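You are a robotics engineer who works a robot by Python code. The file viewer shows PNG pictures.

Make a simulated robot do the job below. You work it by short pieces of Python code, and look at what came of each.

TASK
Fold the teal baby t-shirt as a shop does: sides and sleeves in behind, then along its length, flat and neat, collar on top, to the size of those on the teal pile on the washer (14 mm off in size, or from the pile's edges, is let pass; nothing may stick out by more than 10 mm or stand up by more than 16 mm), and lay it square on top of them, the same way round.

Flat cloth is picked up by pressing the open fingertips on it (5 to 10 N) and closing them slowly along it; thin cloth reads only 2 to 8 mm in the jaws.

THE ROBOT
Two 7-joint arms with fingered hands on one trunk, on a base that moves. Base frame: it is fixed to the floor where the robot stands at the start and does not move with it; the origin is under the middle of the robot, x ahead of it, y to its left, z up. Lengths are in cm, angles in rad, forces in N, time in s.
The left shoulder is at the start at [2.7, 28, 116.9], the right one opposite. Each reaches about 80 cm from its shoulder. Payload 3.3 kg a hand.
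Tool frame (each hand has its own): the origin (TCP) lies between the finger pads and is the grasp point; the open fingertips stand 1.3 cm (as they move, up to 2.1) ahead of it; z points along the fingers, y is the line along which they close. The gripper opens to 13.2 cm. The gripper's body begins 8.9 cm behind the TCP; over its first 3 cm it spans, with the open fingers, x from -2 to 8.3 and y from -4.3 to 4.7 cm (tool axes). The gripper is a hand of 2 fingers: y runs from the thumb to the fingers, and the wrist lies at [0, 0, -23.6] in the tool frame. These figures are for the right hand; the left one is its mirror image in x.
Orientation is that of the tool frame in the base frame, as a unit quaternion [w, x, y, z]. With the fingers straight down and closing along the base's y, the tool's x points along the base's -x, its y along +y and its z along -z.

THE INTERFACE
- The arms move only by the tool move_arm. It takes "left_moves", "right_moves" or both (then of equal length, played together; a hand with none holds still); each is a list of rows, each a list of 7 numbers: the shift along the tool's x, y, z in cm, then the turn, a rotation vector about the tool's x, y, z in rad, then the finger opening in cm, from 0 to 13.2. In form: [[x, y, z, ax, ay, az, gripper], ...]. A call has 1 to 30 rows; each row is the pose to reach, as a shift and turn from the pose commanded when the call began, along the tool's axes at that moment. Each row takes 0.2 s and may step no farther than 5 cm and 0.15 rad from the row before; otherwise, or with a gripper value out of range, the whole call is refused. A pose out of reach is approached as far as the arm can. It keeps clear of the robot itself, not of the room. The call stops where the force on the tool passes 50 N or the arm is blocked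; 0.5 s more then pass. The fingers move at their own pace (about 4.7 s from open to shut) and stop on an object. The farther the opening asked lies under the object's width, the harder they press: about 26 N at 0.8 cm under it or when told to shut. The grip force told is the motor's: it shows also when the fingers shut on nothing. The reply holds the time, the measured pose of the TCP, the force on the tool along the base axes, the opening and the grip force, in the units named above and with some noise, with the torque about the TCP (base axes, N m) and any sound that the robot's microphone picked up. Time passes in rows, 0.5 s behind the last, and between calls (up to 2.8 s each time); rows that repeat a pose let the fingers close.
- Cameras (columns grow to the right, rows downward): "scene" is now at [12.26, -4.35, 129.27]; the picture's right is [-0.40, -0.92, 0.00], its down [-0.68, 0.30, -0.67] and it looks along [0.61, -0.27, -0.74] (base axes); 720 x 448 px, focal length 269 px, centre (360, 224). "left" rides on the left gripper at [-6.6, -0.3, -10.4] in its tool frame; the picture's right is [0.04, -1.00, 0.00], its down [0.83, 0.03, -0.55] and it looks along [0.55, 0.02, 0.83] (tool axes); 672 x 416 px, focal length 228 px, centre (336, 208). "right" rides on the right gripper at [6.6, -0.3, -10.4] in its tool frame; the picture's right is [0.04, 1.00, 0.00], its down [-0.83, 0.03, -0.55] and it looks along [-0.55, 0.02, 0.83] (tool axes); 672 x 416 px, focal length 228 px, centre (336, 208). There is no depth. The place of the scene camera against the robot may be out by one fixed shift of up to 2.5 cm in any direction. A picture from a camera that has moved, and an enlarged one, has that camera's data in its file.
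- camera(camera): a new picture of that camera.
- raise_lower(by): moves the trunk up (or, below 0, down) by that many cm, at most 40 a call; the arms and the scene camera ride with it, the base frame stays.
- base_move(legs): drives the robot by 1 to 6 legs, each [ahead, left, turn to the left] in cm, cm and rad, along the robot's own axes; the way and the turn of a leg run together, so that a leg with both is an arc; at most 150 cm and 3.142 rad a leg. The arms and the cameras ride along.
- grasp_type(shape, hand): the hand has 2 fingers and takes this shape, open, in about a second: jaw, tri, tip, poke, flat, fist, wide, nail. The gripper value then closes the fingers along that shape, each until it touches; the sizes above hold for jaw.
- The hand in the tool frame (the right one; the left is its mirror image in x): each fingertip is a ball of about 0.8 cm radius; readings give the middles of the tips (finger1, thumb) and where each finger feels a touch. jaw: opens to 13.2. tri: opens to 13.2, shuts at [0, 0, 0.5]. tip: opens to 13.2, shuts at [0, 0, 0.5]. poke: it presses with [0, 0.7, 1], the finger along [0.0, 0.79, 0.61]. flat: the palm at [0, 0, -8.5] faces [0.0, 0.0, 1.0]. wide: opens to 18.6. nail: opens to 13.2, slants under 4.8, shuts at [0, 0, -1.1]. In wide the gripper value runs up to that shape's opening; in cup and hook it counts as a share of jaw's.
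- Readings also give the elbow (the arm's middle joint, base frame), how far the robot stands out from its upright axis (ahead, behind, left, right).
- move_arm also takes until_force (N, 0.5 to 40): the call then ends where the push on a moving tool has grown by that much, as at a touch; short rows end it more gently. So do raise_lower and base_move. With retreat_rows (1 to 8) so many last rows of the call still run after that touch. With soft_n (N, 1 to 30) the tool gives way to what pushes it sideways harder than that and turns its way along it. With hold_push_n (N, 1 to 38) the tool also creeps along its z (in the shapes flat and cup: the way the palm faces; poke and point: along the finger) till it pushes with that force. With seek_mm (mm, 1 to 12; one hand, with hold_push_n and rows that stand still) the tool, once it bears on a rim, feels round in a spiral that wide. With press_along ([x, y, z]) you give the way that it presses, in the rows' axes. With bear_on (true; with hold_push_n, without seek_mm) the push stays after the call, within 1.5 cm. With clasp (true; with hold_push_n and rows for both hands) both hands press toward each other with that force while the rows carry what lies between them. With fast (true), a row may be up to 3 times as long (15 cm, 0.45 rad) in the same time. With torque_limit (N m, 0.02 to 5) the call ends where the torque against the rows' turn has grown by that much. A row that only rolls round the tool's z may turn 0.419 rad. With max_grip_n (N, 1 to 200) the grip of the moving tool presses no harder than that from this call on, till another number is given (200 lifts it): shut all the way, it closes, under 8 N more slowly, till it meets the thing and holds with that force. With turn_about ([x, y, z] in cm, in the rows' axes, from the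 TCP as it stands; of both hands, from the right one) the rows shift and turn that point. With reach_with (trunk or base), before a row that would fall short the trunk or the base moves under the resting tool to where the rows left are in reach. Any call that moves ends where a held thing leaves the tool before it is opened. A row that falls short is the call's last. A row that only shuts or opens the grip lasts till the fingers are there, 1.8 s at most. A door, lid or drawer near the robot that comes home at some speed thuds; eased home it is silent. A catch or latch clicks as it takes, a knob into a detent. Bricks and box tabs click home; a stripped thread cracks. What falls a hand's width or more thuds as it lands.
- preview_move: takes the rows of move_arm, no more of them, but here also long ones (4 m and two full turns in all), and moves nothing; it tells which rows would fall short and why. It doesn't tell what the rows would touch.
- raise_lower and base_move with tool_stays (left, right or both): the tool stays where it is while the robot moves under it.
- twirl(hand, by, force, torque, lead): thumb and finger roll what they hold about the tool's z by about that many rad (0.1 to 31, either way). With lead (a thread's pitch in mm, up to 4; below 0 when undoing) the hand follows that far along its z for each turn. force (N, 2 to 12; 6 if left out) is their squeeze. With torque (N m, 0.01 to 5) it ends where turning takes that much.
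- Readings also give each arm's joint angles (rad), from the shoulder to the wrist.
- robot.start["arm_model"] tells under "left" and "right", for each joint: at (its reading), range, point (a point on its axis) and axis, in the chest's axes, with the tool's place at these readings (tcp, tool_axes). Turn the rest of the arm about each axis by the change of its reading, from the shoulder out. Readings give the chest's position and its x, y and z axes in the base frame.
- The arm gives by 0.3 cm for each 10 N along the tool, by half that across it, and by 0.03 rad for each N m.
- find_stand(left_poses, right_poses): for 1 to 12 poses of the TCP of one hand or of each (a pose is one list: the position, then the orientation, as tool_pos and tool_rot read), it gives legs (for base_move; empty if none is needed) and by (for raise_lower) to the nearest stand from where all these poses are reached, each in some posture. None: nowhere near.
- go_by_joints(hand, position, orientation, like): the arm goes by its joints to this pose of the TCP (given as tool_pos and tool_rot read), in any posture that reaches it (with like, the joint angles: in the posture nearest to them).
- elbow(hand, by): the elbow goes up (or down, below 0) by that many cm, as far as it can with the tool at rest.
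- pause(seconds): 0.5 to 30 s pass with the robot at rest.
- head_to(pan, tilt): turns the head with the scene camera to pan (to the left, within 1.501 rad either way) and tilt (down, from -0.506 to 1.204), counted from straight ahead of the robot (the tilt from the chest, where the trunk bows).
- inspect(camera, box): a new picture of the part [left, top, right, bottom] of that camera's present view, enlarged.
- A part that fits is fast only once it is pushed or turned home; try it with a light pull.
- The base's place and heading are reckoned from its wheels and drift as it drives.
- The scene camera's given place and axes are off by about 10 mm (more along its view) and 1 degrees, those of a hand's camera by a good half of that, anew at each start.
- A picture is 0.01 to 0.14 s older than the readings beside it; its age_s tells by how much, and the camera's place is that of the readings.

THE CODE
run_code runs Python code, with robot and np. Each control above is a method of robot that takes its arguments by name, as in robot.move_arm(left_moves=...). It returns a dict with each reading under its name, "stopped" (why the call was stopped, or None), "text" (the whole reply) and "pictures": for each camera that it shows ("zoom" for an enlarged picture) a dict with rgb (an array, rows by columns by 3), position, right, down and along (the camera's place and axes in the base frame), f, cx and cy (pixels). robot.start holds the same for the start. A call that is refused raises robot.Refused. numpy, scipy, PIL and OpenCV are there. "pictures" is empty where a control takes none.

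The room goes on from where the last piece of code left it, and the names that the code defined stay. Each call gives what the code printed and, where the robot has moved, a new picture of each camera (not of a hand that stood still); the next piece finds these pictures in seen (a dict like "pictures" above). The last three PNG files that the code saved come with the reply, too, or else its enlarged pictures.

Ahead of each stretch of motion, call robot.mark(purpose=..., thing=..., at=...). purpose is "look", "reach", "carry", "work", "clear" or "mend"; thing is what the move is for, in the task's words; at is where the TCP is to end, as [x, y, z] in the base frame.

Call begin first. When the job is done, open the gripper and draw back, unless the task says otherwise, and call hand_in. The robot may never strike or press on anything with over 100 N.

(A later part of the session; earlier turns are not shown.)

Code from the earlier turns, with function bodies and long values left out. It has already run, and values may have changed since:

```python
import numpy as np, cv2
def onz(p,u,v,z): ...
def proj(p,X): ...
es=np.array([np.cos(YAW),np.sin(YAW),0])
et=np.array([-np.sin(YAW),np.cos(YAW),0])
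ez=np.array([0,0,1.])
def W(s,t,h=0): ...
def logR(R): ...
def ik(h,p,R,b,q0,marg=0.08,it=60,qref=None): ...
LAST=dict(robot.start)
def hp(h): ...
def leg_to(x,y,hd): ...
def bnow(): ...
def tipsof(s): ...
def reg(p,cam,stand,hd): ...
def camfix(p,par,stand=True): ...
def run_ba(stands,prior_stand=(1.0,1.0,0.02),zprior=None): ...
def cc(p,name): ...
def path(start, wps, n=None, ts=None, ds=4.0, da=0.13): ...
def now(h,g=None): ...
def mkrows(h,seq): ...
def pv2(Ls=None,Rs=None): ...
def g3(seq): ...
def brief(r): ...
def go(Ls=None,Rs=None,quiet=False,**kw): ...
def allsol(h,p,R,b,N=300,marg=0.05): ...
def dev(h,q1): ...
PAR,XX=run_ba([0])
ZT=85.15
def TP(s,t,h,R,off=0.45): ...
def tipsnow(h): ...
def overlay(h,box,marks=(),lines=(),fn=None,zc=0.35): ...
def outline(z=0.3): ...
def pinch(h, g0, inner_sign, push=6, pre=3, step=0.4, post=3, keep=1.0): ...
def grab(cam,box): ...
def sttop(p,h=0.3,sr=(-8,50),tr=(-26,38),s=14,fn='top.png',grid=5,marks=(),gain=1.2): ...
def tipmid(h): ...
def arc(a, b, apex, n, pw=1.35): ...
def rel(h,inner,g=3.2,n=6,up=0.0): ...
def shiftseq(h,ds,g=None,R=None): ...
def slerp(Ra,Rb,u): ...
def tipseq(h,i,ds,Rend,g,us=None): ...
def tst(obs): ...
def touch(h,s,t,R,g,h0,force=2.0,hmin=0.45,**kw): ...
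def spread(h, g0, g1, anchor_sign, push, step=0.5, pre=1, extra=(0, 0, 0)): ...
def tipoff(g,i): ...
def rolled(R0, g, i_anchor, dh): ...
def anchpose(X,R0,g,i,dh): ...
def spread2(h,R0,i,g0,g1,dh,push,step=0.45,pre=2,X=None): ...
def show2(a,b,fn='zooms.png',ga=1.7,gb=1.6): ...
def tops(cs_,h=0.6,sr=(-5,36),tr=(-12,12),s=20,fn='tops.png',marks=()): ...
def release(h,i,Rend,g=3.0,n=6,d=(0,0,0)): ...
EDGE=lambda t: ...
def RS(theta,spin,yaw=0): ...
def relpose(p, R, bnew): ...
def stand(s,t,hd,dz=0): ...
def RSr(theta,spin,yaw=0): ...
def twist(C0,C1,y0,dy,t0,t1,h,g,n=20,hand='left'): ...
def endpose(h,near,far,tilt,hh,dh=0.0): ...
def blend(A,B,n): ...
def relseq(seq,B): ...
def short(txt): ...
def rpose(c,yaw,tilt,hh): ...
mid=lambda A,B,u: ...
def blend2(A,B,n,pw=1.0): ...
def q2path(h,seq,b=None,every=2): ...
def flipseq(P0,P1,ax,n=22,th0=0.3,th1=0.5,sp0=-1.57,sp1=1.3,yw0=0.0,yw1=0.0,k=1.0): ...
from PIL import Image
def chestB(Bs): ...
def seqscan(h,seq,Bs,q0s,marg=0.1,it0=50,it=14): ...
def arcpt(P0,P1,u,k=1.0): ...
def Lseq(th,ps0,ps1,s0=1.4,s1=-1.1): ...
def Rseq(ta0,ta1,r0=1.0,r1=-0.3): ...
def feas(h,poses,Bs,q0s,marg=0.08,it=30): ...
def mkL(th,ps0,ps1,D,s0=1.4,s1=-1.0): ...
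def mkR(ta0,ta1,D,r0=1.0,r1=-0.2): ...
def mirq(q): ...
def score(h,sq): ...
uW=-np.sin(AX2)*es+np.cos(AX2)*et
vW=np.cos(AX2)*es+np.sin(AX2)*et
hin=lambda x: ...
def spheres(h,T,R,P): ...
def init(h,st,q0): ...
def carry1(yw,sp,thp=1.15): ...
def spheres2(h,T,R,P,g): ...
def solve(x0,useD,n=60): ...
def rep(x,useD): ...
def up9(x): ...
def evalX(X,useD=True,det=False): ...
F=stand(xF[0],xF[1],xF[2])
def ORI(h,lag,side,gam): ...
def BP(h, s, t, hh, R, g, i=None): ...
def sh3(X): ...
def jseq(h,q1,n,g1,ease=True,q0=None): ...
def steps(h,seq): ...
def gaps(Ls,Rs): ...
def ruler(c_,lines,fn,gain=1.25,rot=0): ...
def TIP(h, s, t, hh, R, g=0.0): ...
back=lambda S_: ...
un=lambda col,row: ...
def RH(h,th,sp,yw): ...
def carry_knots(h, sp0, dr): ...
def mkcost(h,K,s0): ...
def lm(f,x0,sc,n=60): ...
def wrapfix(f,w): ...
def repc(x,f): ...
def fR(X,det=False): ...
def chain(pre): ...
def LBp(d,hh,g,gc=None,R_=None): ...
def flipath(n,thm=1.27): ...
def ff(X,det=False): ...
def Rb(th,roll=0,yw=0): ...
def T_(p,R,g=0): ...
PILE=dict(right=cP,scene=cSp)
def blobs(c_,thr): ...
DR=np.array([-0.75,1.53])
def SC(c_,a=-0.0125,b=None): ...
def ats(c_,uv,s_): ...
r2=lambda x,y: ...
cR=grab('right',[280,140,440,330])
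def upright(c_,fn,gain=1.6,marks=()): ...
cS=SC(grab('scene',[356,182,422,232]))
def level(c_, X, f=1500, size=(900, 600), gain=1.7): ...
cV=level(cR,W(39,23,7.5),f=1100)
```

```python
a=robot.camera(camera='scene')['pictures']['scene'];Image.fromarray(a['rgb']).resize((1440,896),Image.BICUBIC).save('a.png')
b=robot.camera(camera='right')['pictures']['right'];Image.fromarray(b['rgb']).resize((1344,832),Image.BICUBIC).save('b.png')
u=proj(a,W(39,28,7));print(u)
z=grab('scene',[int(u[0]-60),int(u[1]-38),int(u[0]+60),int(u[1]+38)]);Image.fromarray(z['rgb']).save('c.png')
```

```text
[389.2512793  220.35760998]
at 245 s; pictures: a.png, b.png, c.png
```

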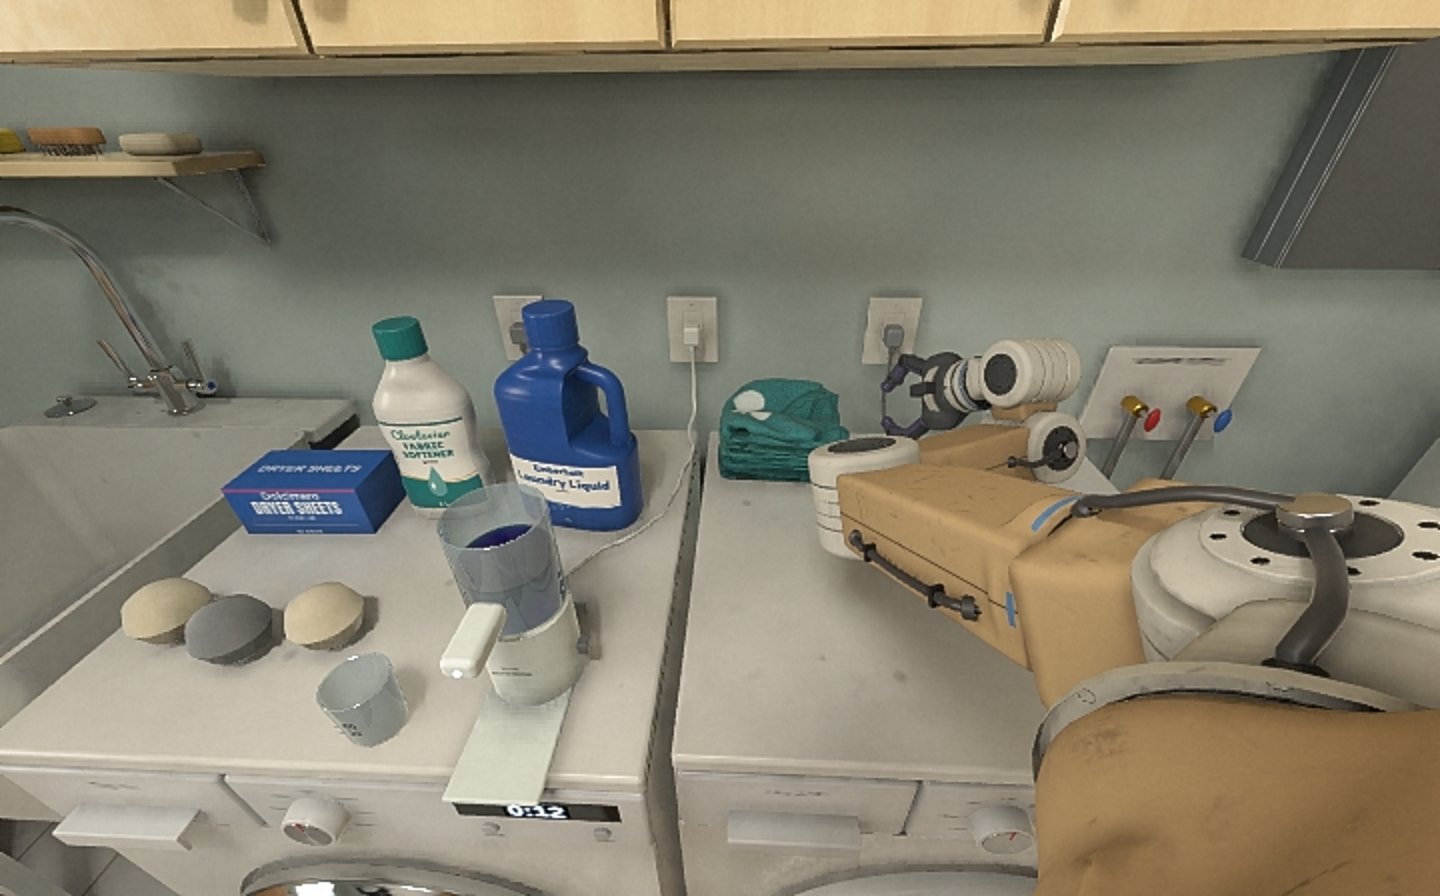

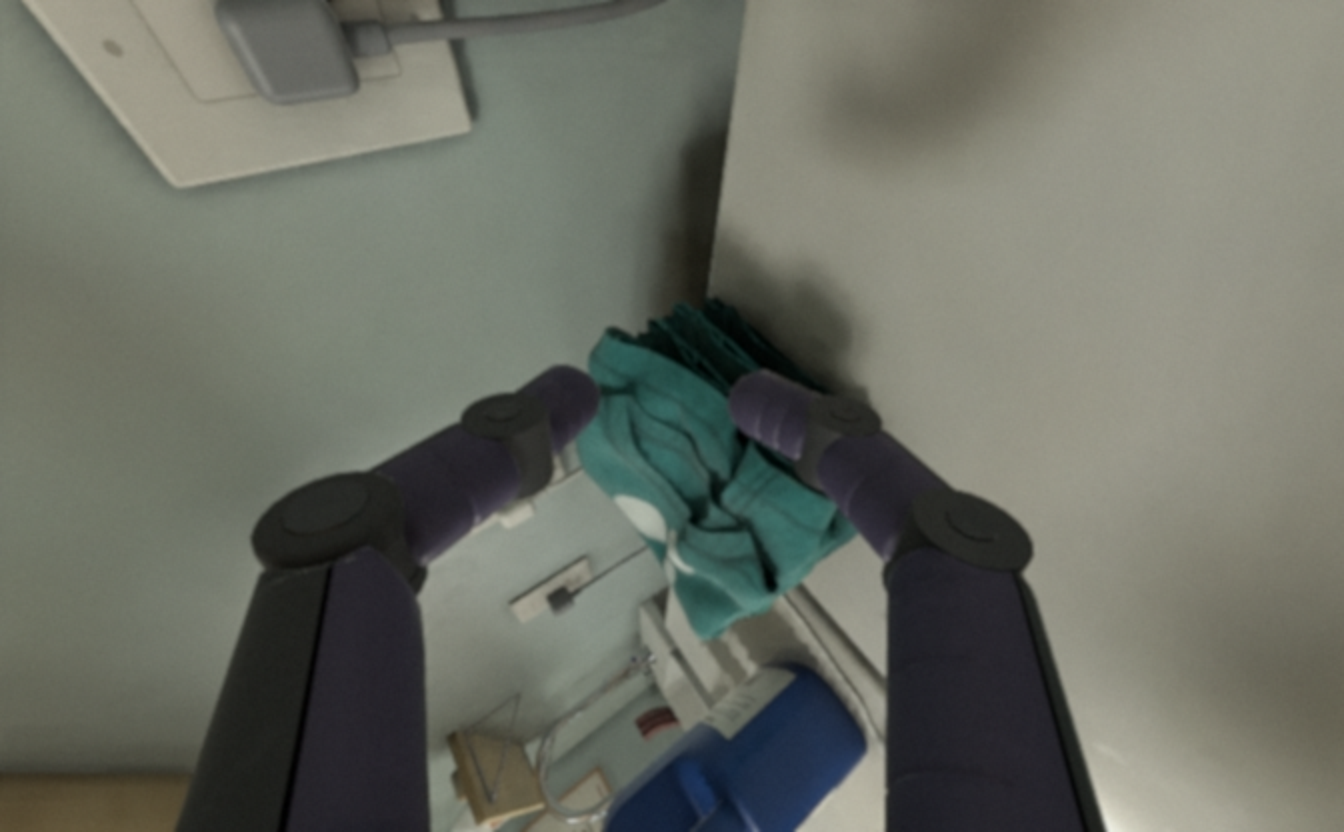

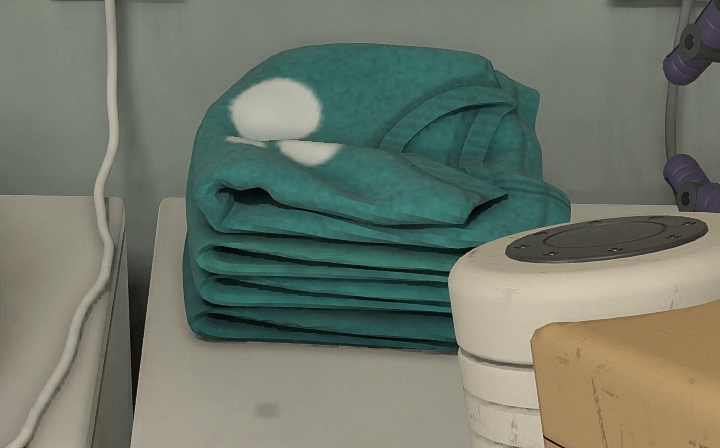

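```python
z=grab('right',[250,130,450,330]);print(z['rgb'].shape, sh3(z['position']))
L=level(z,W(39,22,7),f=1300,size=(1200,700))
Image.fromarray(np.clip(L['rgb']*1.6,0,255).astype('u1')).save('a.png')
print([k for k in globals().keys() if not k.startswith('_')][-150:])
print(PILE.keys() if isinstance(PILE,dict) else type(PILE))
```

```text
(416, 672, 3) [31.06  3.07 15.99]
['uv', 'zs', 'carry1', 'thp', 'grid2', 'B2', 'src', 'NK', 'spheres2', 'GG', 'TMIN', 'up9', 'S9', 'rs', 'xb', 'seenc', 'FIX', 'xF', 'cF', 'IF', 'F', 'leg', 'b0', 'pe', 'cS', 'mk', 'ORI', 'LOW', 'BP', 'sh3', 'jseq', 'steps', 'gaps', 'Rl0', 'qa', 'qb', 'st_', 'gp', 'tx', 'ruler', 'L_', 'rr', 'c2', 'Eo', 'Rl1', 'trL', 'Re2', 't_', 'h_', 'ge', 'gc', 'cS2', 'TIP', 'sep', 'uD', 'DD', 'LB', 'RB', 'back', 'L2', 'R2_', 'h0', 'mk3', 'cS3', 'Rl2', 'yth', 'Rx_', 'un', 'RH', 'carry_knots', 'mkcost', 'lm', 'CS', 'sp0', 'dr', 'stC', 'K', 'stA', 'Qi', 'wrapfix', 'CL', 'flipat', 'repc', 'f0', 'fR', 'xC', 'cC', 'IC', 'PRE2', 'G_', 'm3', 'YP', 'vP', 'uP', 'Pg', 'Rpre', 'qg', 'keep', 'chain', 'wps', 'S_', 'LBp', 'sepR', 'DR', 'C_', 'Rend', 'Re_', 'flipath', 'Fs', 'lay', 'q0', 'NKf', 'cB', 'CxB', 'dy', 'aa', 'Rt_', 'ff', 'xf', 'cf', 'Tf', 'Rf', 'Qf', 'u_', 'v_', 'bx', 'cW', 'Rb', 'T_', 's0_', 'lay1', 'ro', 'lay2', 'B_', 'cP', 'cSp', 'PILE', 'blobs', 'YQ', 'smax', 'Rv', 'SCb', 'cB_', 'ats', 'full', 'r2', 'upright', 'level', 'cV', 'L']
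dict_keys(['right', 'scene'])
at 245 s; pictures: a.png
```

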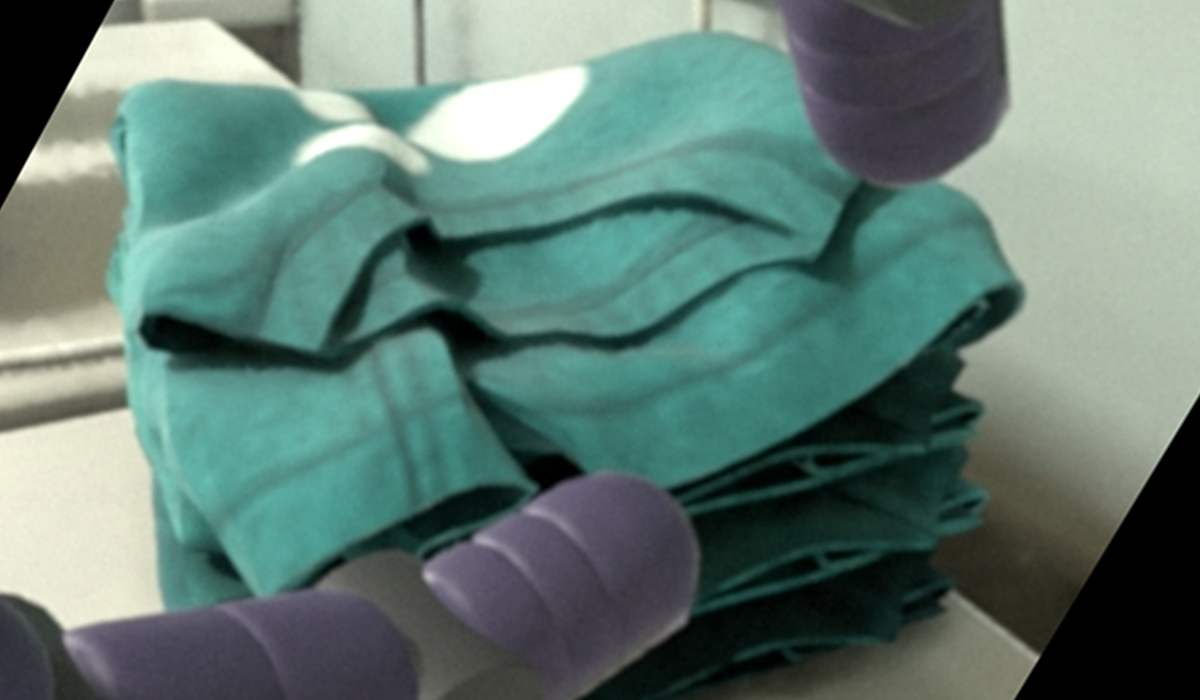

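```python
Rk=Rb(0.9,-0.3,0.02)
print(np.linalg.norm(logR(Rk@hp('right')[1].T)))
R0=hp('right')[1]
wps=[T_((36.5,15,15.5),slerp(R0,Rk,0.35),2.9),T_((37.5,24,16.0),slerp(R0,Rk,0.8),2.8),T_((39.0,33.0,14.0),Rk,2.8)]
seq=path(now('right'),wps,n=15)
print(steps('right',seq));print(short(pv2(None,seq)))
Q=q2path('right',seq);print(Q.round(2))
print(pv2(None,seq))
```

```text
1.544140348479139
(np.float64(3.64), np.float64(0.103))
every row is in reach
[[ 1.06  0.32  1.66  1.69 -1.42 -1.67 -2.84]
 [ 0.99  0.3   1.54  1.74 -1.36 -1.64 -2.67]
 [ 0.91  0.29  1.41  1.79 -1.29 -1.61 -2.49]
 [ 0.81  0.3   1.26  1.82 -1.2  -1.59 -2.3 ]
 [ 0.72  0.34  1.12  1.84 -1.1  -1.58 -2.11]
 [ 0.64  0.39  0.97  1.84 -1.01 -1.59 -1.92]
 [ 0.59  0.45  0.83  1.83 -0.91 -1.61 -1.74]
 [ 0.57  0.51  0.69  1.8  -0.83 -1.64 -1.58]
 [ 0.58  0.56  0.55  1.76 -0.75 -1.67 -1.43]
 [ 0.63  0.6   0.42  1.7  -0.68 -1.71 -1.3 ]
 [ 0.69  0.63  0.28  1.62 -0.61 -1.74 -1.17]
 [ 0.78  0.65  0.14  1.53 -0.55 -1.77 -1.06]
 [ 0.89  0.65 -0.01  1.39 -0.48 -1.77 -0.94]
 [ 1.02  0.63 -0.19  1.2  -0.41 -1.73 -0.82]
 [ 1.19  0.56 -0.37  0.93 -0.31 -1.65 -0.73]]
every row is in reach
at 245 s; pictures: scene
```

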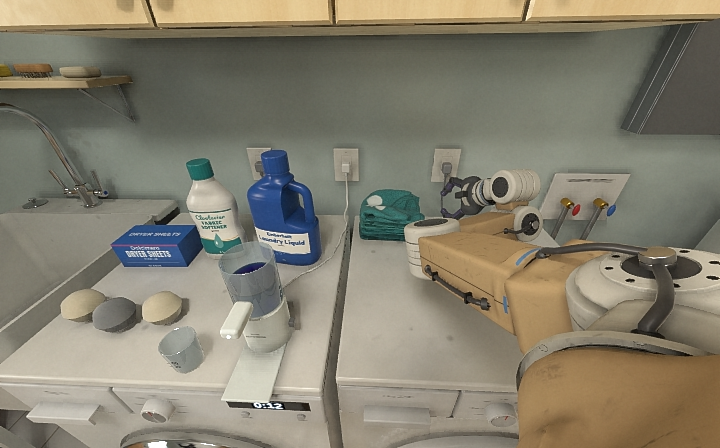

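```python
robot.mark(purpose='mend',thing='teal baby t-shirt (fold)',at=[float(x) for x in seq[-1][0]])
r=go(None,seq)
cR=grab('right',[170,60,500,330]);Image.fromarray(np.clip(cR['rgb']*1.4,0,255).astype('u1')).save('a.png')
u=proj(robot.camera(camera='scene')['pictures']['scene'],W(39,30,9))
cS=SC(grab('scene',[int(u[0]-50),int(u[1]-36),int(u[0]+50),int(u[1]+26)]));Image.fromarray(cS['rgb']).save('b.png')
sttop(cR,h=9,sr=(27,51),tr=(14,42),s=30,fn='c.png',grid=2,gain=1.4);print(tipmid('right'))
```

```text
t=249.2 stopped=None
L st=[-30.89  82.01] h=7.51 F=[0.5, 2.8, -2.9] w=2.47 g=0.1 q=[-0.04, 0.24, -0.14, 2.02, -0.0, -0.41, 2.75] tips=[[-0.02, 1.98, 0.53], [-0.01, -2.15, 0.46]]
R st=[38.64 33.13] h=14.29 F=[0.1, -0.1, 0.3] w=2.81 g=0.1 q=[1.17, 0.57, -0.36, 0.97, -0.28, -1.67, -0.76] tips=[[0.0, 2.28, 0.51], [0.03, -2.3, 0.5]]
right joints allow a turn about the tool's z of: [5.236, -3.142]
stops so far: 1
[38.94504616 33.01049025 13.90454547]
at 249 s; pictures: scene, right, a.png, b.png, c.png
```

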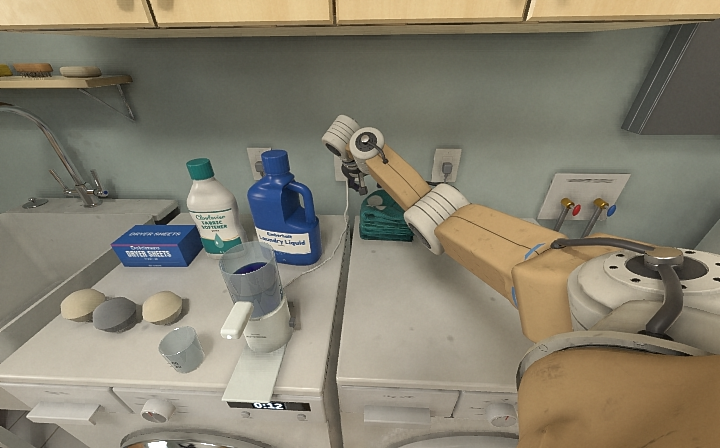

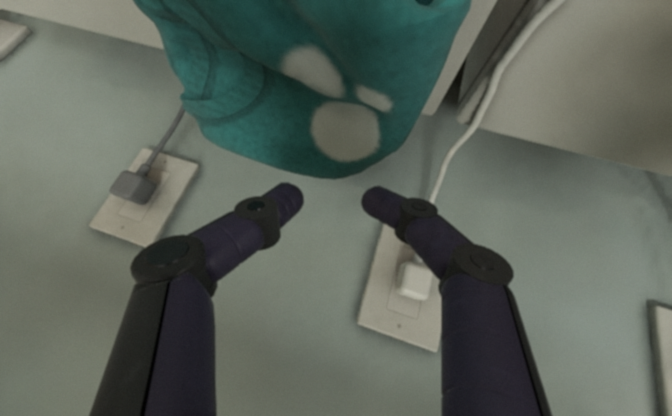

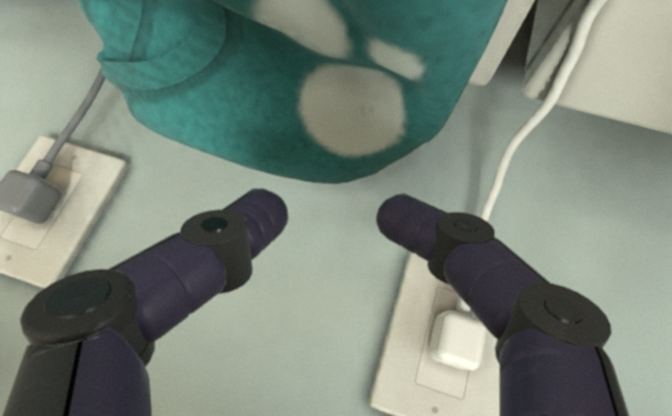

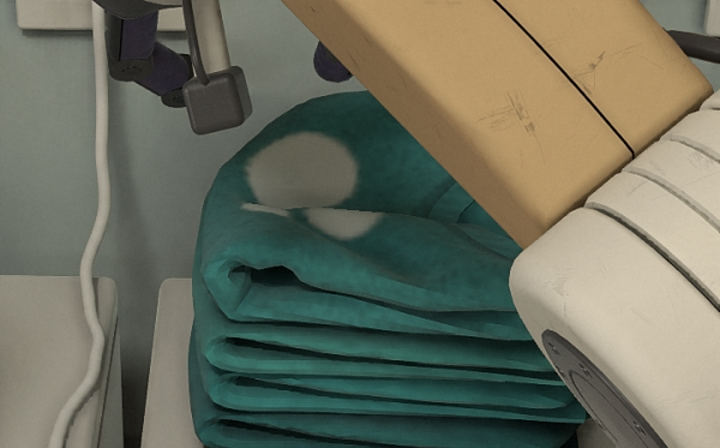

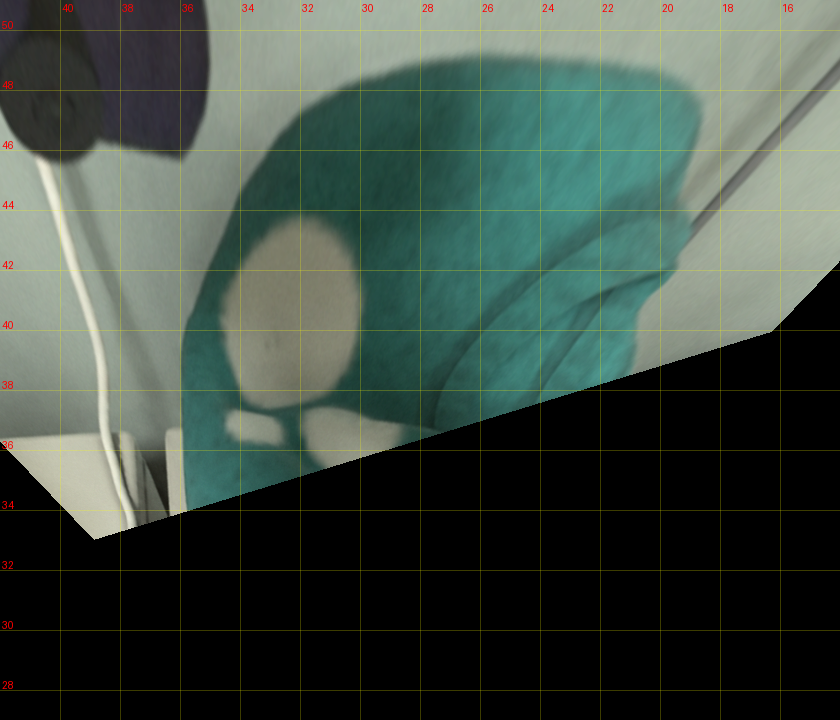

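```python
seq=path(now('right',2.8),[TIP('right',39.0,35.2,11.0,Rk,2.8),TIP('right',39.0,35.4,9.3,Rk,2.8)],n=3)
seq2=[TIP('right',39.0,35.4,h_,Rk,2.8) for h_ in (8.6,8.0,7.5,7.15,6.9)]
print(short(pv2(None,seq+seq2)))
robot.mark(purpose='mend',thing='teal baby t-shirt (fold)',at=[float(x) for x in seq2[-1][0]])
r=go(None,seq+seq2,until_force=2.2);print(tipmid('right'))
cR=grab('right',[170,60,500,330]);Image.fromarray(np.rot90(np.clip(cR['rgb']*1.6,0,255).astype('u1'),2)).save('a.png')
cS=SC(grab('scene',[int(u[0]-50),int(u[1]-36),int(u[0]+50),int(u[1]+26)]));Image.fromarray(cS['rgb']).save('b.png')
```

```text
every row is in reach
t=252.8 stopped=None
L st=[-30.9   82.02] h=7.50 F=[0.5, 2.9, -2.9] w=2.47 g=0.1 q=[-0.04, 0.24, -0.14, 2.02, -0.0, -0.41, 2.75] tips=[[-0.02, 1.98, 0.53], [-0.01, -2.15, 0.46]]
R st=[38.68 35.54] h=7.38 F=[0.0, -0.1, 1.4] w=2.81 g=0.1 q=[1.15, 0.51, -0.49, 0.78, -0.21, -1.49, -0.69] tips=[[0.0, 2.28, 0.51], [0.03, -2.3, 0.5]]
right joints allow a turn about the tool's z of: [4.712, -2.967]
stops so far: 1
[38.97941436 35.41625807  6.99454547]
at 253 s; pictures: scene, right, a.png, b.png
```

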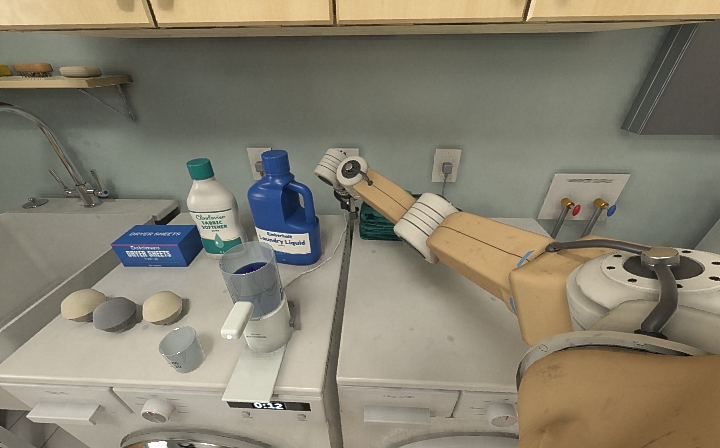

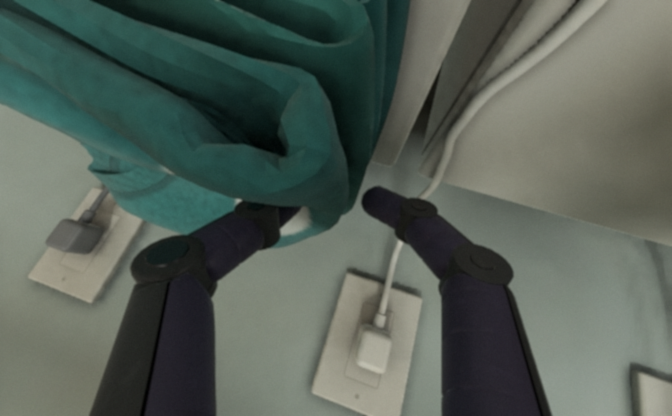

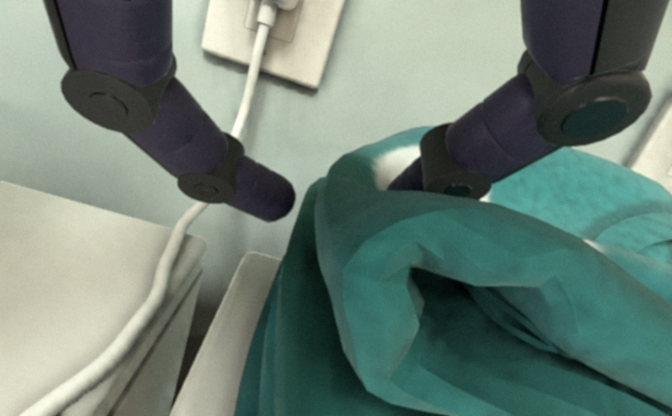

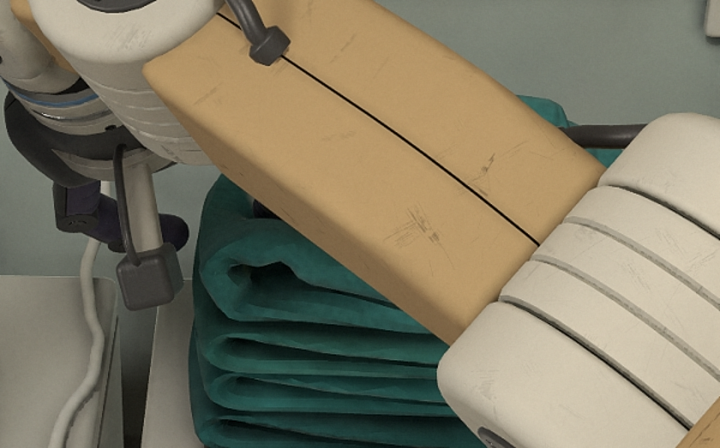

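```python
seq=[TIP('right',39.0,35.35,h_,Rk,g_) for h_,g_ in ((7.05,2.3),(7.2,1.8),(7.35,1.3),(7.5,0),(7.6,0),(7.65,0),(7.65,0),(7.65,0),(7.65,0))]
robot.mark(purpose='mend',thing='teal baby t-shirt (fold)',at=[float(x) for x in seq[-1][0]])
r=go(None,seq,max_grip_n=20);print(tipmid('right'))
cR=grab('right',[170,60,500,330]);Image.fromarray(np.rot90(np.clip(cR['rgb']*1.6,0,255).astype('u1'),2)).save('a.png')
cS=SC(grab('scene',[int(u[0]-50),int(u[1]-36),int(u[0]+50),int(u[1]+26)]));Image.fromarray(cS['rgb']).save('b.png')
```

```text
t=255.6 stopped=None
L st=[-30.9   82.02] h=7.50 F=[0.4, 3.0, -3.0] w=2.47 g=0.0 q=[-0.04, 0.24, -0.14, 2.02, -0.0, -0.41, 2.75] tips=[[-0.02, 1.98, 0.53], [-0.01, -2.15, 0.46]]
R st=[38.7  35.48] h=7.99 F=[0.3, -0.4, 1.0] w=0.00 g=19.9 q=[1.15, 0.51, -0.48, 0.8, -0.21, -1.5, -0.69] tips=[[-0.03, 0.71, 0.74], [0.07, -1.05, 0.59]]
left_mean force: [0.47, 2.89, -2.95]
right_mean force: [-0.04, -0.42, 0.81]
right joints allow a turn about the tool's z of: [4.712, -2.967]
stops so far: 1
[39.10356629 35.16653755  7.52807865]
at 256 s; pictures: scene, right, a.png, b.png
```

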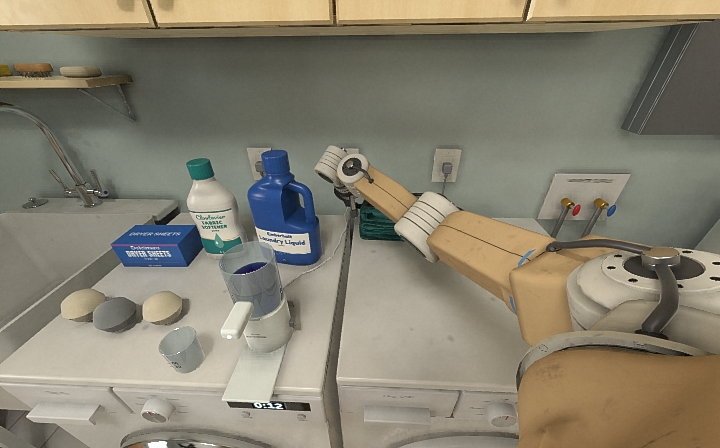

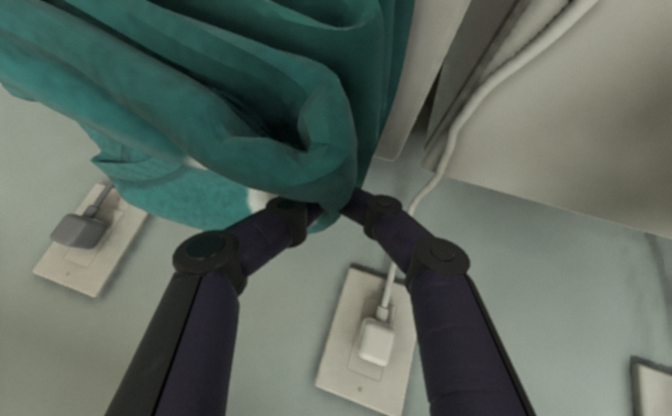

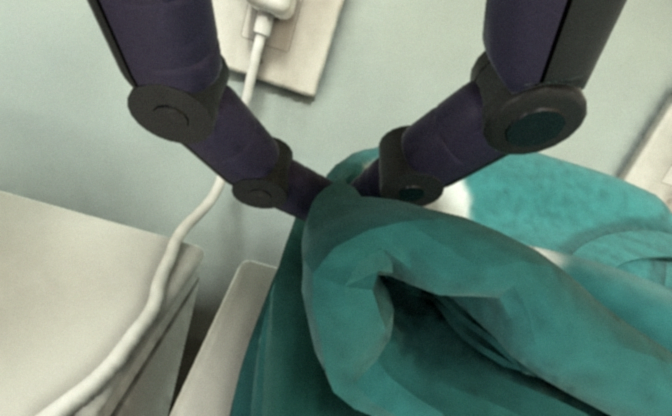

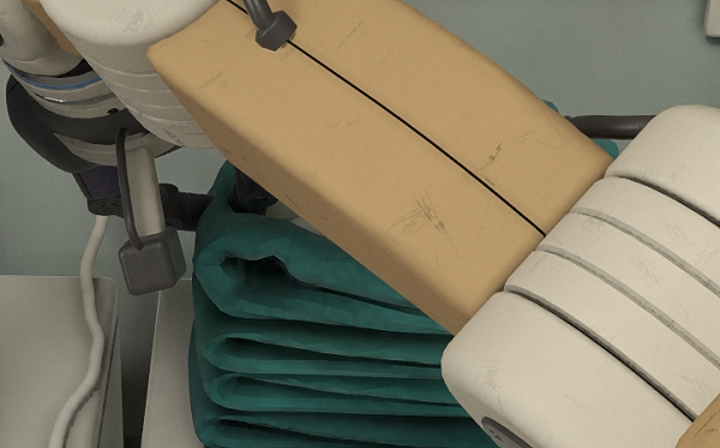

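```python
R1=Rb(0.85,-0.2,0.02)
seq=path(now('right',0),[TIP('right',39.1,34.6,10.5,Rk),TIP('right',39.0,32.0,15.5,Rb(0.88,-0.27,0.02)),TIP('right',38.8,27.0,20.5,R1)],n=8)
print(short(pv2(None,seq)))
robot.mark(purpose='mend',thing='teal baby t-shirt',at=[float(x) for x in seq[-1][0]])
r=go(None,seq);print(tipmid('right'))
cR=grab('right',[60,0,610,340]);Image.fromarray(np.rot90(np.clip(cR['rgb']*1.6,0,255).astype('u1'),2)).save('a.png')
cS=SC(grab('scene',[int(u[0]-60),int(u[1]-46),int(u[0]+60),int(u[1]+30)]));Image.fromarray(cS['rgb']).save('b.png')
```

```text
every row is in reach
t=259.2 stopped=None
L st=[-30.87  82.03] h=7.49 F=[0.4, 3.1, -3.0] w=2.47 g=0.1 q=[-0.04, 0.24, -0.14, 2.01, -0.0, -0.41, 2.75] tips=[[-0.02, 1.98, 0.53], [-0.01, -2.15, 0.46]]
R st=[38.33 27.15] h=20.95 F=[0.1, 0.3, -0.4] w=0.00 g=20.4 q=[1.07, 0.64, -0.02, 1.31, -0.38, -1.84, -0.88] tips=[[-0.03, 0.71, 0.74], [-0.05, -0.9, 0.64]]
right joints allow a turn about the tool's z of: [5.236, -2.967]
stops so far: 1
[38.81852019 26.96513927 20.48355002]
at 259 s; pictures: scene, right, a.png, b.png
```

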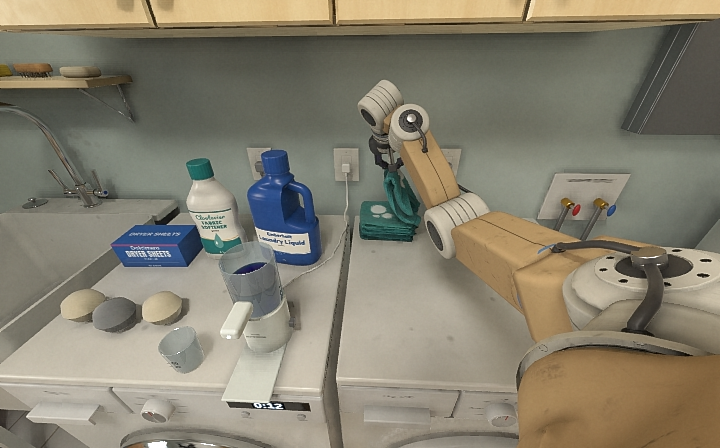

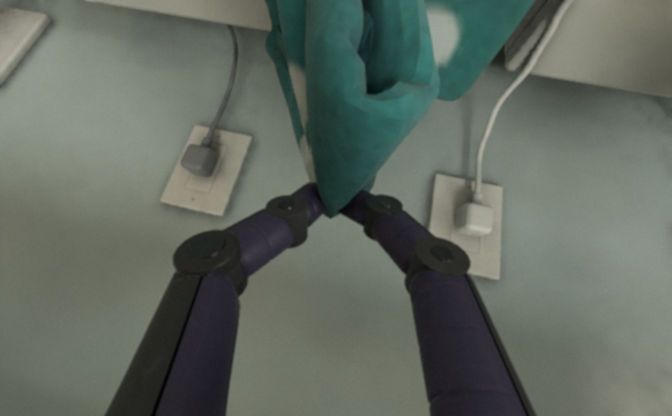

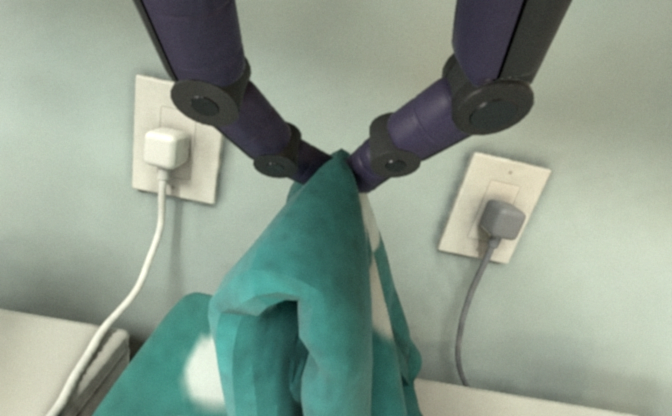

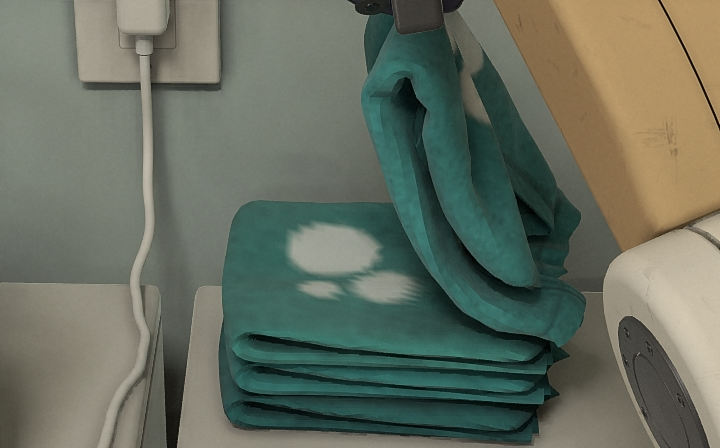

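```python
print(DR,F,bnow())
Fp=stand(-49.6,-10.3,0.87,bnow()[3]);print(Fp,leg_to(*Fp[:3]))
q=np.array(LAST['right_joint angles'])
def chk(h,seq,b,q,show=True):
    o=[]
    for p,R,g in seq:
        q,e,P=ik(h,p,R,b,q,marg=0.04);o.append(np.r_[sh3(p),e,q,sh3(P[3])])
    if show: print(np.array2string(np.array(o),precision=2,suppress_small=True,max_line_width=200))
    return q
Rc=Rb(0.75,0.0,0.05)
s1=path(now('right',0),[TIP('right',38,21.5,25.5,Rb(0.8,-0.1,0.03)),TIP('right',31,20,29,Rc),TIP('right',22,24,29,Rc)],n=8)
q=chk('right',s1,bnow(),q)
b0=np.array(bnow())
for a_ in np.linspace(0.2,1,5): q=chk('right',[s1[-1]],tuple(b0+(np.array(Fp)-b0)*a_),q)
s2=path(s1[-1],[TIP('right',6,32,27,Rb(0.75,0.1,0.08)),TIP('right',-2.5,33,23,Rb(0.75,0.15,0.09)),TIP('right',-2.5,27,16.5,Rb(0.75,0.3,0.09)),TIP('right',-1.8,19,9.5,Rb(0.75,0.5,0.09)),TIP('right',-1.0,10.5,2.2,Rb(0.75,0.7,0.09))],n=18)
q=chk('right',s2,Fp,q)
```

```text
[-0.75  1.53] (np.float64(-1.0921420742584191), np.float64(-44.43197147770041), np.float64(0.8624557199125611), 0) (-0.12, 3.68, 0.987, 0.18999999999999773)
(np.float64(-3.216481722448724), np.float64(-31.558738714373426), 0.87, 0.18999999999999773) [-30.088505517026793, -18.6404722030374, -0.11699999999999999]
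[[38.02 24.3  23.29  0.01  1.03  0.64  0.12  1.41 -0.4  -1.87 -0.95  7.17 14.96 21.97]
 [37.64 22.16 25.31  0.    1.02  0.64  0.24  1.5  -0.41 -1.91 -1.02  7.14 14.67 21.75]
 [36.58 20.92 27.1   0.    1.02  0.62  0.33  1.59 -0.42 -1.96 -1.08  7.   15.01 21.57]
 [33.45 20.17 28.78  2.98  0.9   0.61  0.36  1.78 -0.21 -1.97 -1.23  6.14 13.93 19.19]
 [30.16 20.1  29.44  5.93  0.79  0.54  0.44  1.97 -0.21 -1.97 -1.25  4.35 14.19 16.19]
 [27.3  20.75 29.44  8.39  0.69  0.49  0.46  2.11 -0.21 -1.97 -1.23  2.62 14.05 13.81]
 [24.4  22.07 29.44 10.5   0.61  0.44  0.45  2.23 -0.21 -1.97 -1.18  0.99 13.82 11.95]
 [21.46 24.07 29.44 12.25  0.55  0.42  0.4   2.33 -0.21 -1.97 -1.11 -0.1  13.5  10.83]]
[[21.46 24.07 29.44 10.72  0.75  0.44  0.13  2.07 -0.28 -1.97 -0.86  0.83  8.8  14.26]]
[[21.46 24.07 29.44  6.75  1.06  0.39 -0.19  1.7  -0.28 -1.97 -0.67  1.29  6.22 20.55]]
[[21.46 24.07 29.44  0.09  1.36  0.27 -0.53  1.29 -0.   -1.97 -0.72 -0.74  3.53 27.72]]
[[21.46 24.07 29.44  0.03  1.59  0.03 -0.62  0.66  0.01 -1.65 -0.65 -6.43  1.1  34.14]]
[[ 21.46  24.07  29.44   5.85   1.7   -0.12  -0.67   0.3   -0.08  -1.39  -0.51 -11.24  -4.32  37.18]]
[[ 18.6   26.14  29.36   5.81   1.7   -0.17  -0.68   0.3   -0.08  -1.41  -0.46 -12.58  -3.44  37.19]
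 [ 15.73  28.    29.13   5.74   1.7   -0.22  -0.68   0.3   -0.08  -1.42  -0.41 -13.92  -2.65  37.12]
 [ 12.86  29.59  28.77   5.57   1.7   -0.27  -0.69   0.3   -0.08  -1.44  -0.36 -15.25  -1.95  37.  ]
 [  9.97  30.85  28.31   5.35   1.68  -0.36  -0.68   0.3    0.17  -1.42  -0.53 -17.51  -0.87  36.28]
 [  7.05  31.72  27.77   4.73   1.7   -0.36  -0.69   0.3   -0.14  -1.43  -0.22 -17.61  -0.94  36.94]
 [  3.94  32.2   27.09   4.81   1.73  -0.36  -0.7    0.3   -0.47  -1.42   0.11 -17.72  -1.03  37.67]
 [  0.14  32.64  25.86   6.36   1.76  -0.36  -0.72   0.3   -0.81  -1.37   0.46 -17.87  -1.13  38.34]
 [ -2.66  32.94  24.24   8.99   1.73  -0.36  -0.6    0.3   -0.83  -1.45   0.46 -17.52  -1.13  37.78]
 [ -3.04  32.56  22.36   9.28   1.7   -0.36  -0.61   0.3   -0.9   -1.45   0.57 -17.45  -1.02  37.06]
 [ -3.06  30.26  19.92   0.02   1.43  -0.36  -0.8    0.75  -0.48  -1.68   0.37 -17.6   -0.66  29.45]
 [ -3.05  27.4   17.39   0.03   1.24  -0.24  -0.78   1.1   -0.59  -1.81   0.48 -15.    -2.9   24.07]
 [ -2.94  25.02  15.18   0.01   1.11  -0.14  -0.79   1.33  -0.62  -1.86   0.55 -13.59  -5.28  20.28]
 [ -2.72  22.57  13.06   0.01   1.    -0.04  -0.81   1.52  -0.63  -1.86   0.61 -12.37  -8.04  17.25]
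 [ -2.46  20.08  10.98   0.01   0.91   0.07  -0.85   1.68  -0.64  -1.85   0.69 -11.12 -11.11  14.96]
 [ -2.23  17.63   8.87   0.01   0.85   0.18  -0.91   1.81  -0.64  -1.81   0.8   -9.69 -14.37  13.56]
 [ -2.    15.17   6.77   0.02   0.82   0.31  -1.     1.92  -0.64  -1.77   0.95  -7.97 -17.61  13.23]
 [ -1.77  12.71   4.66   0.     0.85   0.44  -1.14   2.    -0.66  -1.72   1.16  -5.89 -20.39  14.22]
 [ -1.54  10.25   2.57   0.     0.95   0.54  -1.36   2.05  -0.71  -1.68   1.45  -3.71 -22.01  16.53]]
at 259 s; pictures: none, as the robot has not moved
```

```python
Fpp=stand(-50.6,0.5,0.87,bnow()[3]);print(Fpp,leg_to(*Fpp[:3]))
q=np.array(LAST['right_joint angles'])
Rc=Rb(0.52,0.0,0.06)
s1=path(now('right',0),[TIP('right',38,22,25.5,Rb(0.76,-0.12,0.03)),TIP('right',33.5,21,28,Rb(0.63,-0.04,0.05)),TIP('right',28.5,22.5,28,Rc)],n=7)
q=chk('right',s1,bnow(),q);print(steps('right',s1),short(pv2(None,s1)))
b0=np.array(bnow())
for a_ in np.linspace(0.2,1,5): q=chk('right',[s1[-1]],tuple(b0+(np.array(Fpp)-b0)*a_),q)
s2=path(s1[-1],[TIP('right',10,30,27,Rb(0.65,0.1,0.08)),TIP('right',-2.0,33,23,Rb(0.7,0.2,0.09)),TIP('right',-2.5,27,16.5,Rb(0.7,0.35,0.09)),TIP('right',-1.8,19,9.5,Rb(0.6,0.6,0.09)),TIP('right',-1.0,10.5,2.2,Rb(0.55,0.8,0.09))],n=18)
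q=chk('right',s2,Fpp,q)
```

```text
(np.float64(-5.129766371217106), np.float64(-20.882627912551108), 0.87, 0.18999999999999773) [-22.6818076556946, -10.7085672286595, -0.11699999999999999]
[[38.09 24.91 22.94  0.    1.02  0.65  0.08  1.41 -0.4  -1.86 -0.93  7.15 14.94 21.91]
 [37.77 23.14 24.69  0.    1.    0.65  0.18  1.49 -0.41 -1.88 -0.98  7.06 14.45 21.43]
 [37.35 21.97 26.18  0.    0.98  0.64  0.26  1.57 -0.42 -1.89 -1.02  6.9  14.27 20.97]
 [35.35 21.24 27.69  0.01  0.93  0.6   0.35  1.74 -0.42 -1.94 -1.06  6.17 14.62 19.51]
 [32.73 21.1  28.37  0.03  0.82  0.63  0.3   1.93 -0.16 -1.97 -1.2   5.52 12.82 17.73]
 [30.36 21.56 28.36  0.6   0.71  0.67  0.25  2.07 -0.   -1.97 -1.21  4.88 10.63 16.36]
 [27.88 22.56 28.31  1.1   0.62  0.67  0.23  2.2  -0.   -1.97 -1.11  4.08  9.53 15.15]]
(np.float64(3.01), np.float64(0.075)) every row is in reach
[[27.88 22.56 28.31  0.03  0.8   0.67 -0.03  2.03 -0.06 -1.95 -0.93  3.84  6.56 17.72]]
[[27.88 22.56 28.31  0.01  0.96  0.63 -0.24  1.82 -0.11 -1.87 -0.78  2.9   3.77 20.06]]
[[27.88 22.56 28.31  0.02  1.13  0.55 -0.44  1.58 -0.14 -1.77 -0.65  1.5   1.42 22.83]]
[[27.88 22.56 28.31  0.    1.29  0.44 -0.61  1.27 -0.14 -1.63 -0.56 -0.66 -0.34 26.18]]
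[[27.88 22.56 28.31  0.    1.47  0.27 -0.76  0.84 -0.11 -1.43 -0.52 -4.38 -1.   30.5 ]]
[[ 24.59  24.15  28.28   0.01   1.45   0.23  -0.75   0.94  -0.11  -1.53  -0.49  -4.91  -0.32  29.73]
 [ 21.3   25.64  28.18   0.     1.43   0.2   -0.75   1.02  -0.1   -1.62  -0.46  -5.6    0.51  29.12]
 [ 18.02  27.01  28.03   0.     1.41   0.15  -0.75   1.09  -0.08  -1.7   -0.44  -6.41   1.43  28.62]
 [ 14.73  28.26  27.82   0.     1.4    0.11  -0.75   1.14  -0.07  -1.78  -0.41  -7.3    2.37  28.2 ]
 [ 11.45  29.39  27.57   0.     1.39   0.07  -0.77   1.19  -0.05  -1.85  -0.38  -8.28   3.32  27.83]
 [  8.04  30.4   27.23   0.     1.37   0.02  -0.79   1.24  -0.03  -1.91  -0.34  -9.3    4.2   27.43]
 [  3.81  31.48  26.46   0.5    1.35  -0.03  -0.84   1.29  -0.    -1.97  -0.28 -10.63   5.2   26.85]
 [ -0.17  32.42  25.29   2.36   1.3   -0.1   -0.79   1.31  -0.2   -1.97  -0.06 -12.24   6.06  25.47]
 [ -2.43  32.93  23.84   2.91   1.26  -0.11  -0.82   1.35  -0.2   -1.97  -0.   -12.91   6.15  24.3 ]
 [ -2.63  32.1   21.88   2.81   1.18  -0.05  -0.85   1.49  -0.2   -1.97   0.06 -11.99   4.54  21.93]
 [ -2.87  29.23  19.05   3.49   1.04   0.09  -0.87   1.72  -0.2   -1.97   0.14 -10.26   0.73  18.22]
 [ -3.09  26.35  16.37   3.24   0.95   0.21  -0.92   1.91  -0.2   -1.97   0.24  -8.98  -3.04  15.84]
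 [ -2.98  23.73  14.     1.85   1.01   0.36  -1.17   2.04  -0.    -1.97   0.35  -6.29  -5.78  17.22]
 [ -2.65  21.03  11.69   0.72   1.05   0.48  -1.36   2.14  -0.    -1.97   0.6   -4.42  -8.36  18.44]
 [ -2.36  18.34   9.39   0.02   1.1    0.56  -1.54   2.21  -0.1   -1.97   0.91  -3.19 -10.25  19.63]
 [ -2.12  15.66   7.07   0.02   1.15   0.63  -1.7    2.26  -0.22  -1.95   1.22  -2.33 -11.79  20.7 ]
 [ -1.87  12.98   4.76   0.01   1.19   0.65  -1.87   2.27  -0.37  -1.97   1.56  -1.88 -12.45  21.5 ]
 [ -1.62  10.29   2.46   0.7    1.5    0.48  -2.5    2.26   0.    -1.97   1.79  -1.72  -6.97  27.28]]
at 262 s; pictures: scene
```

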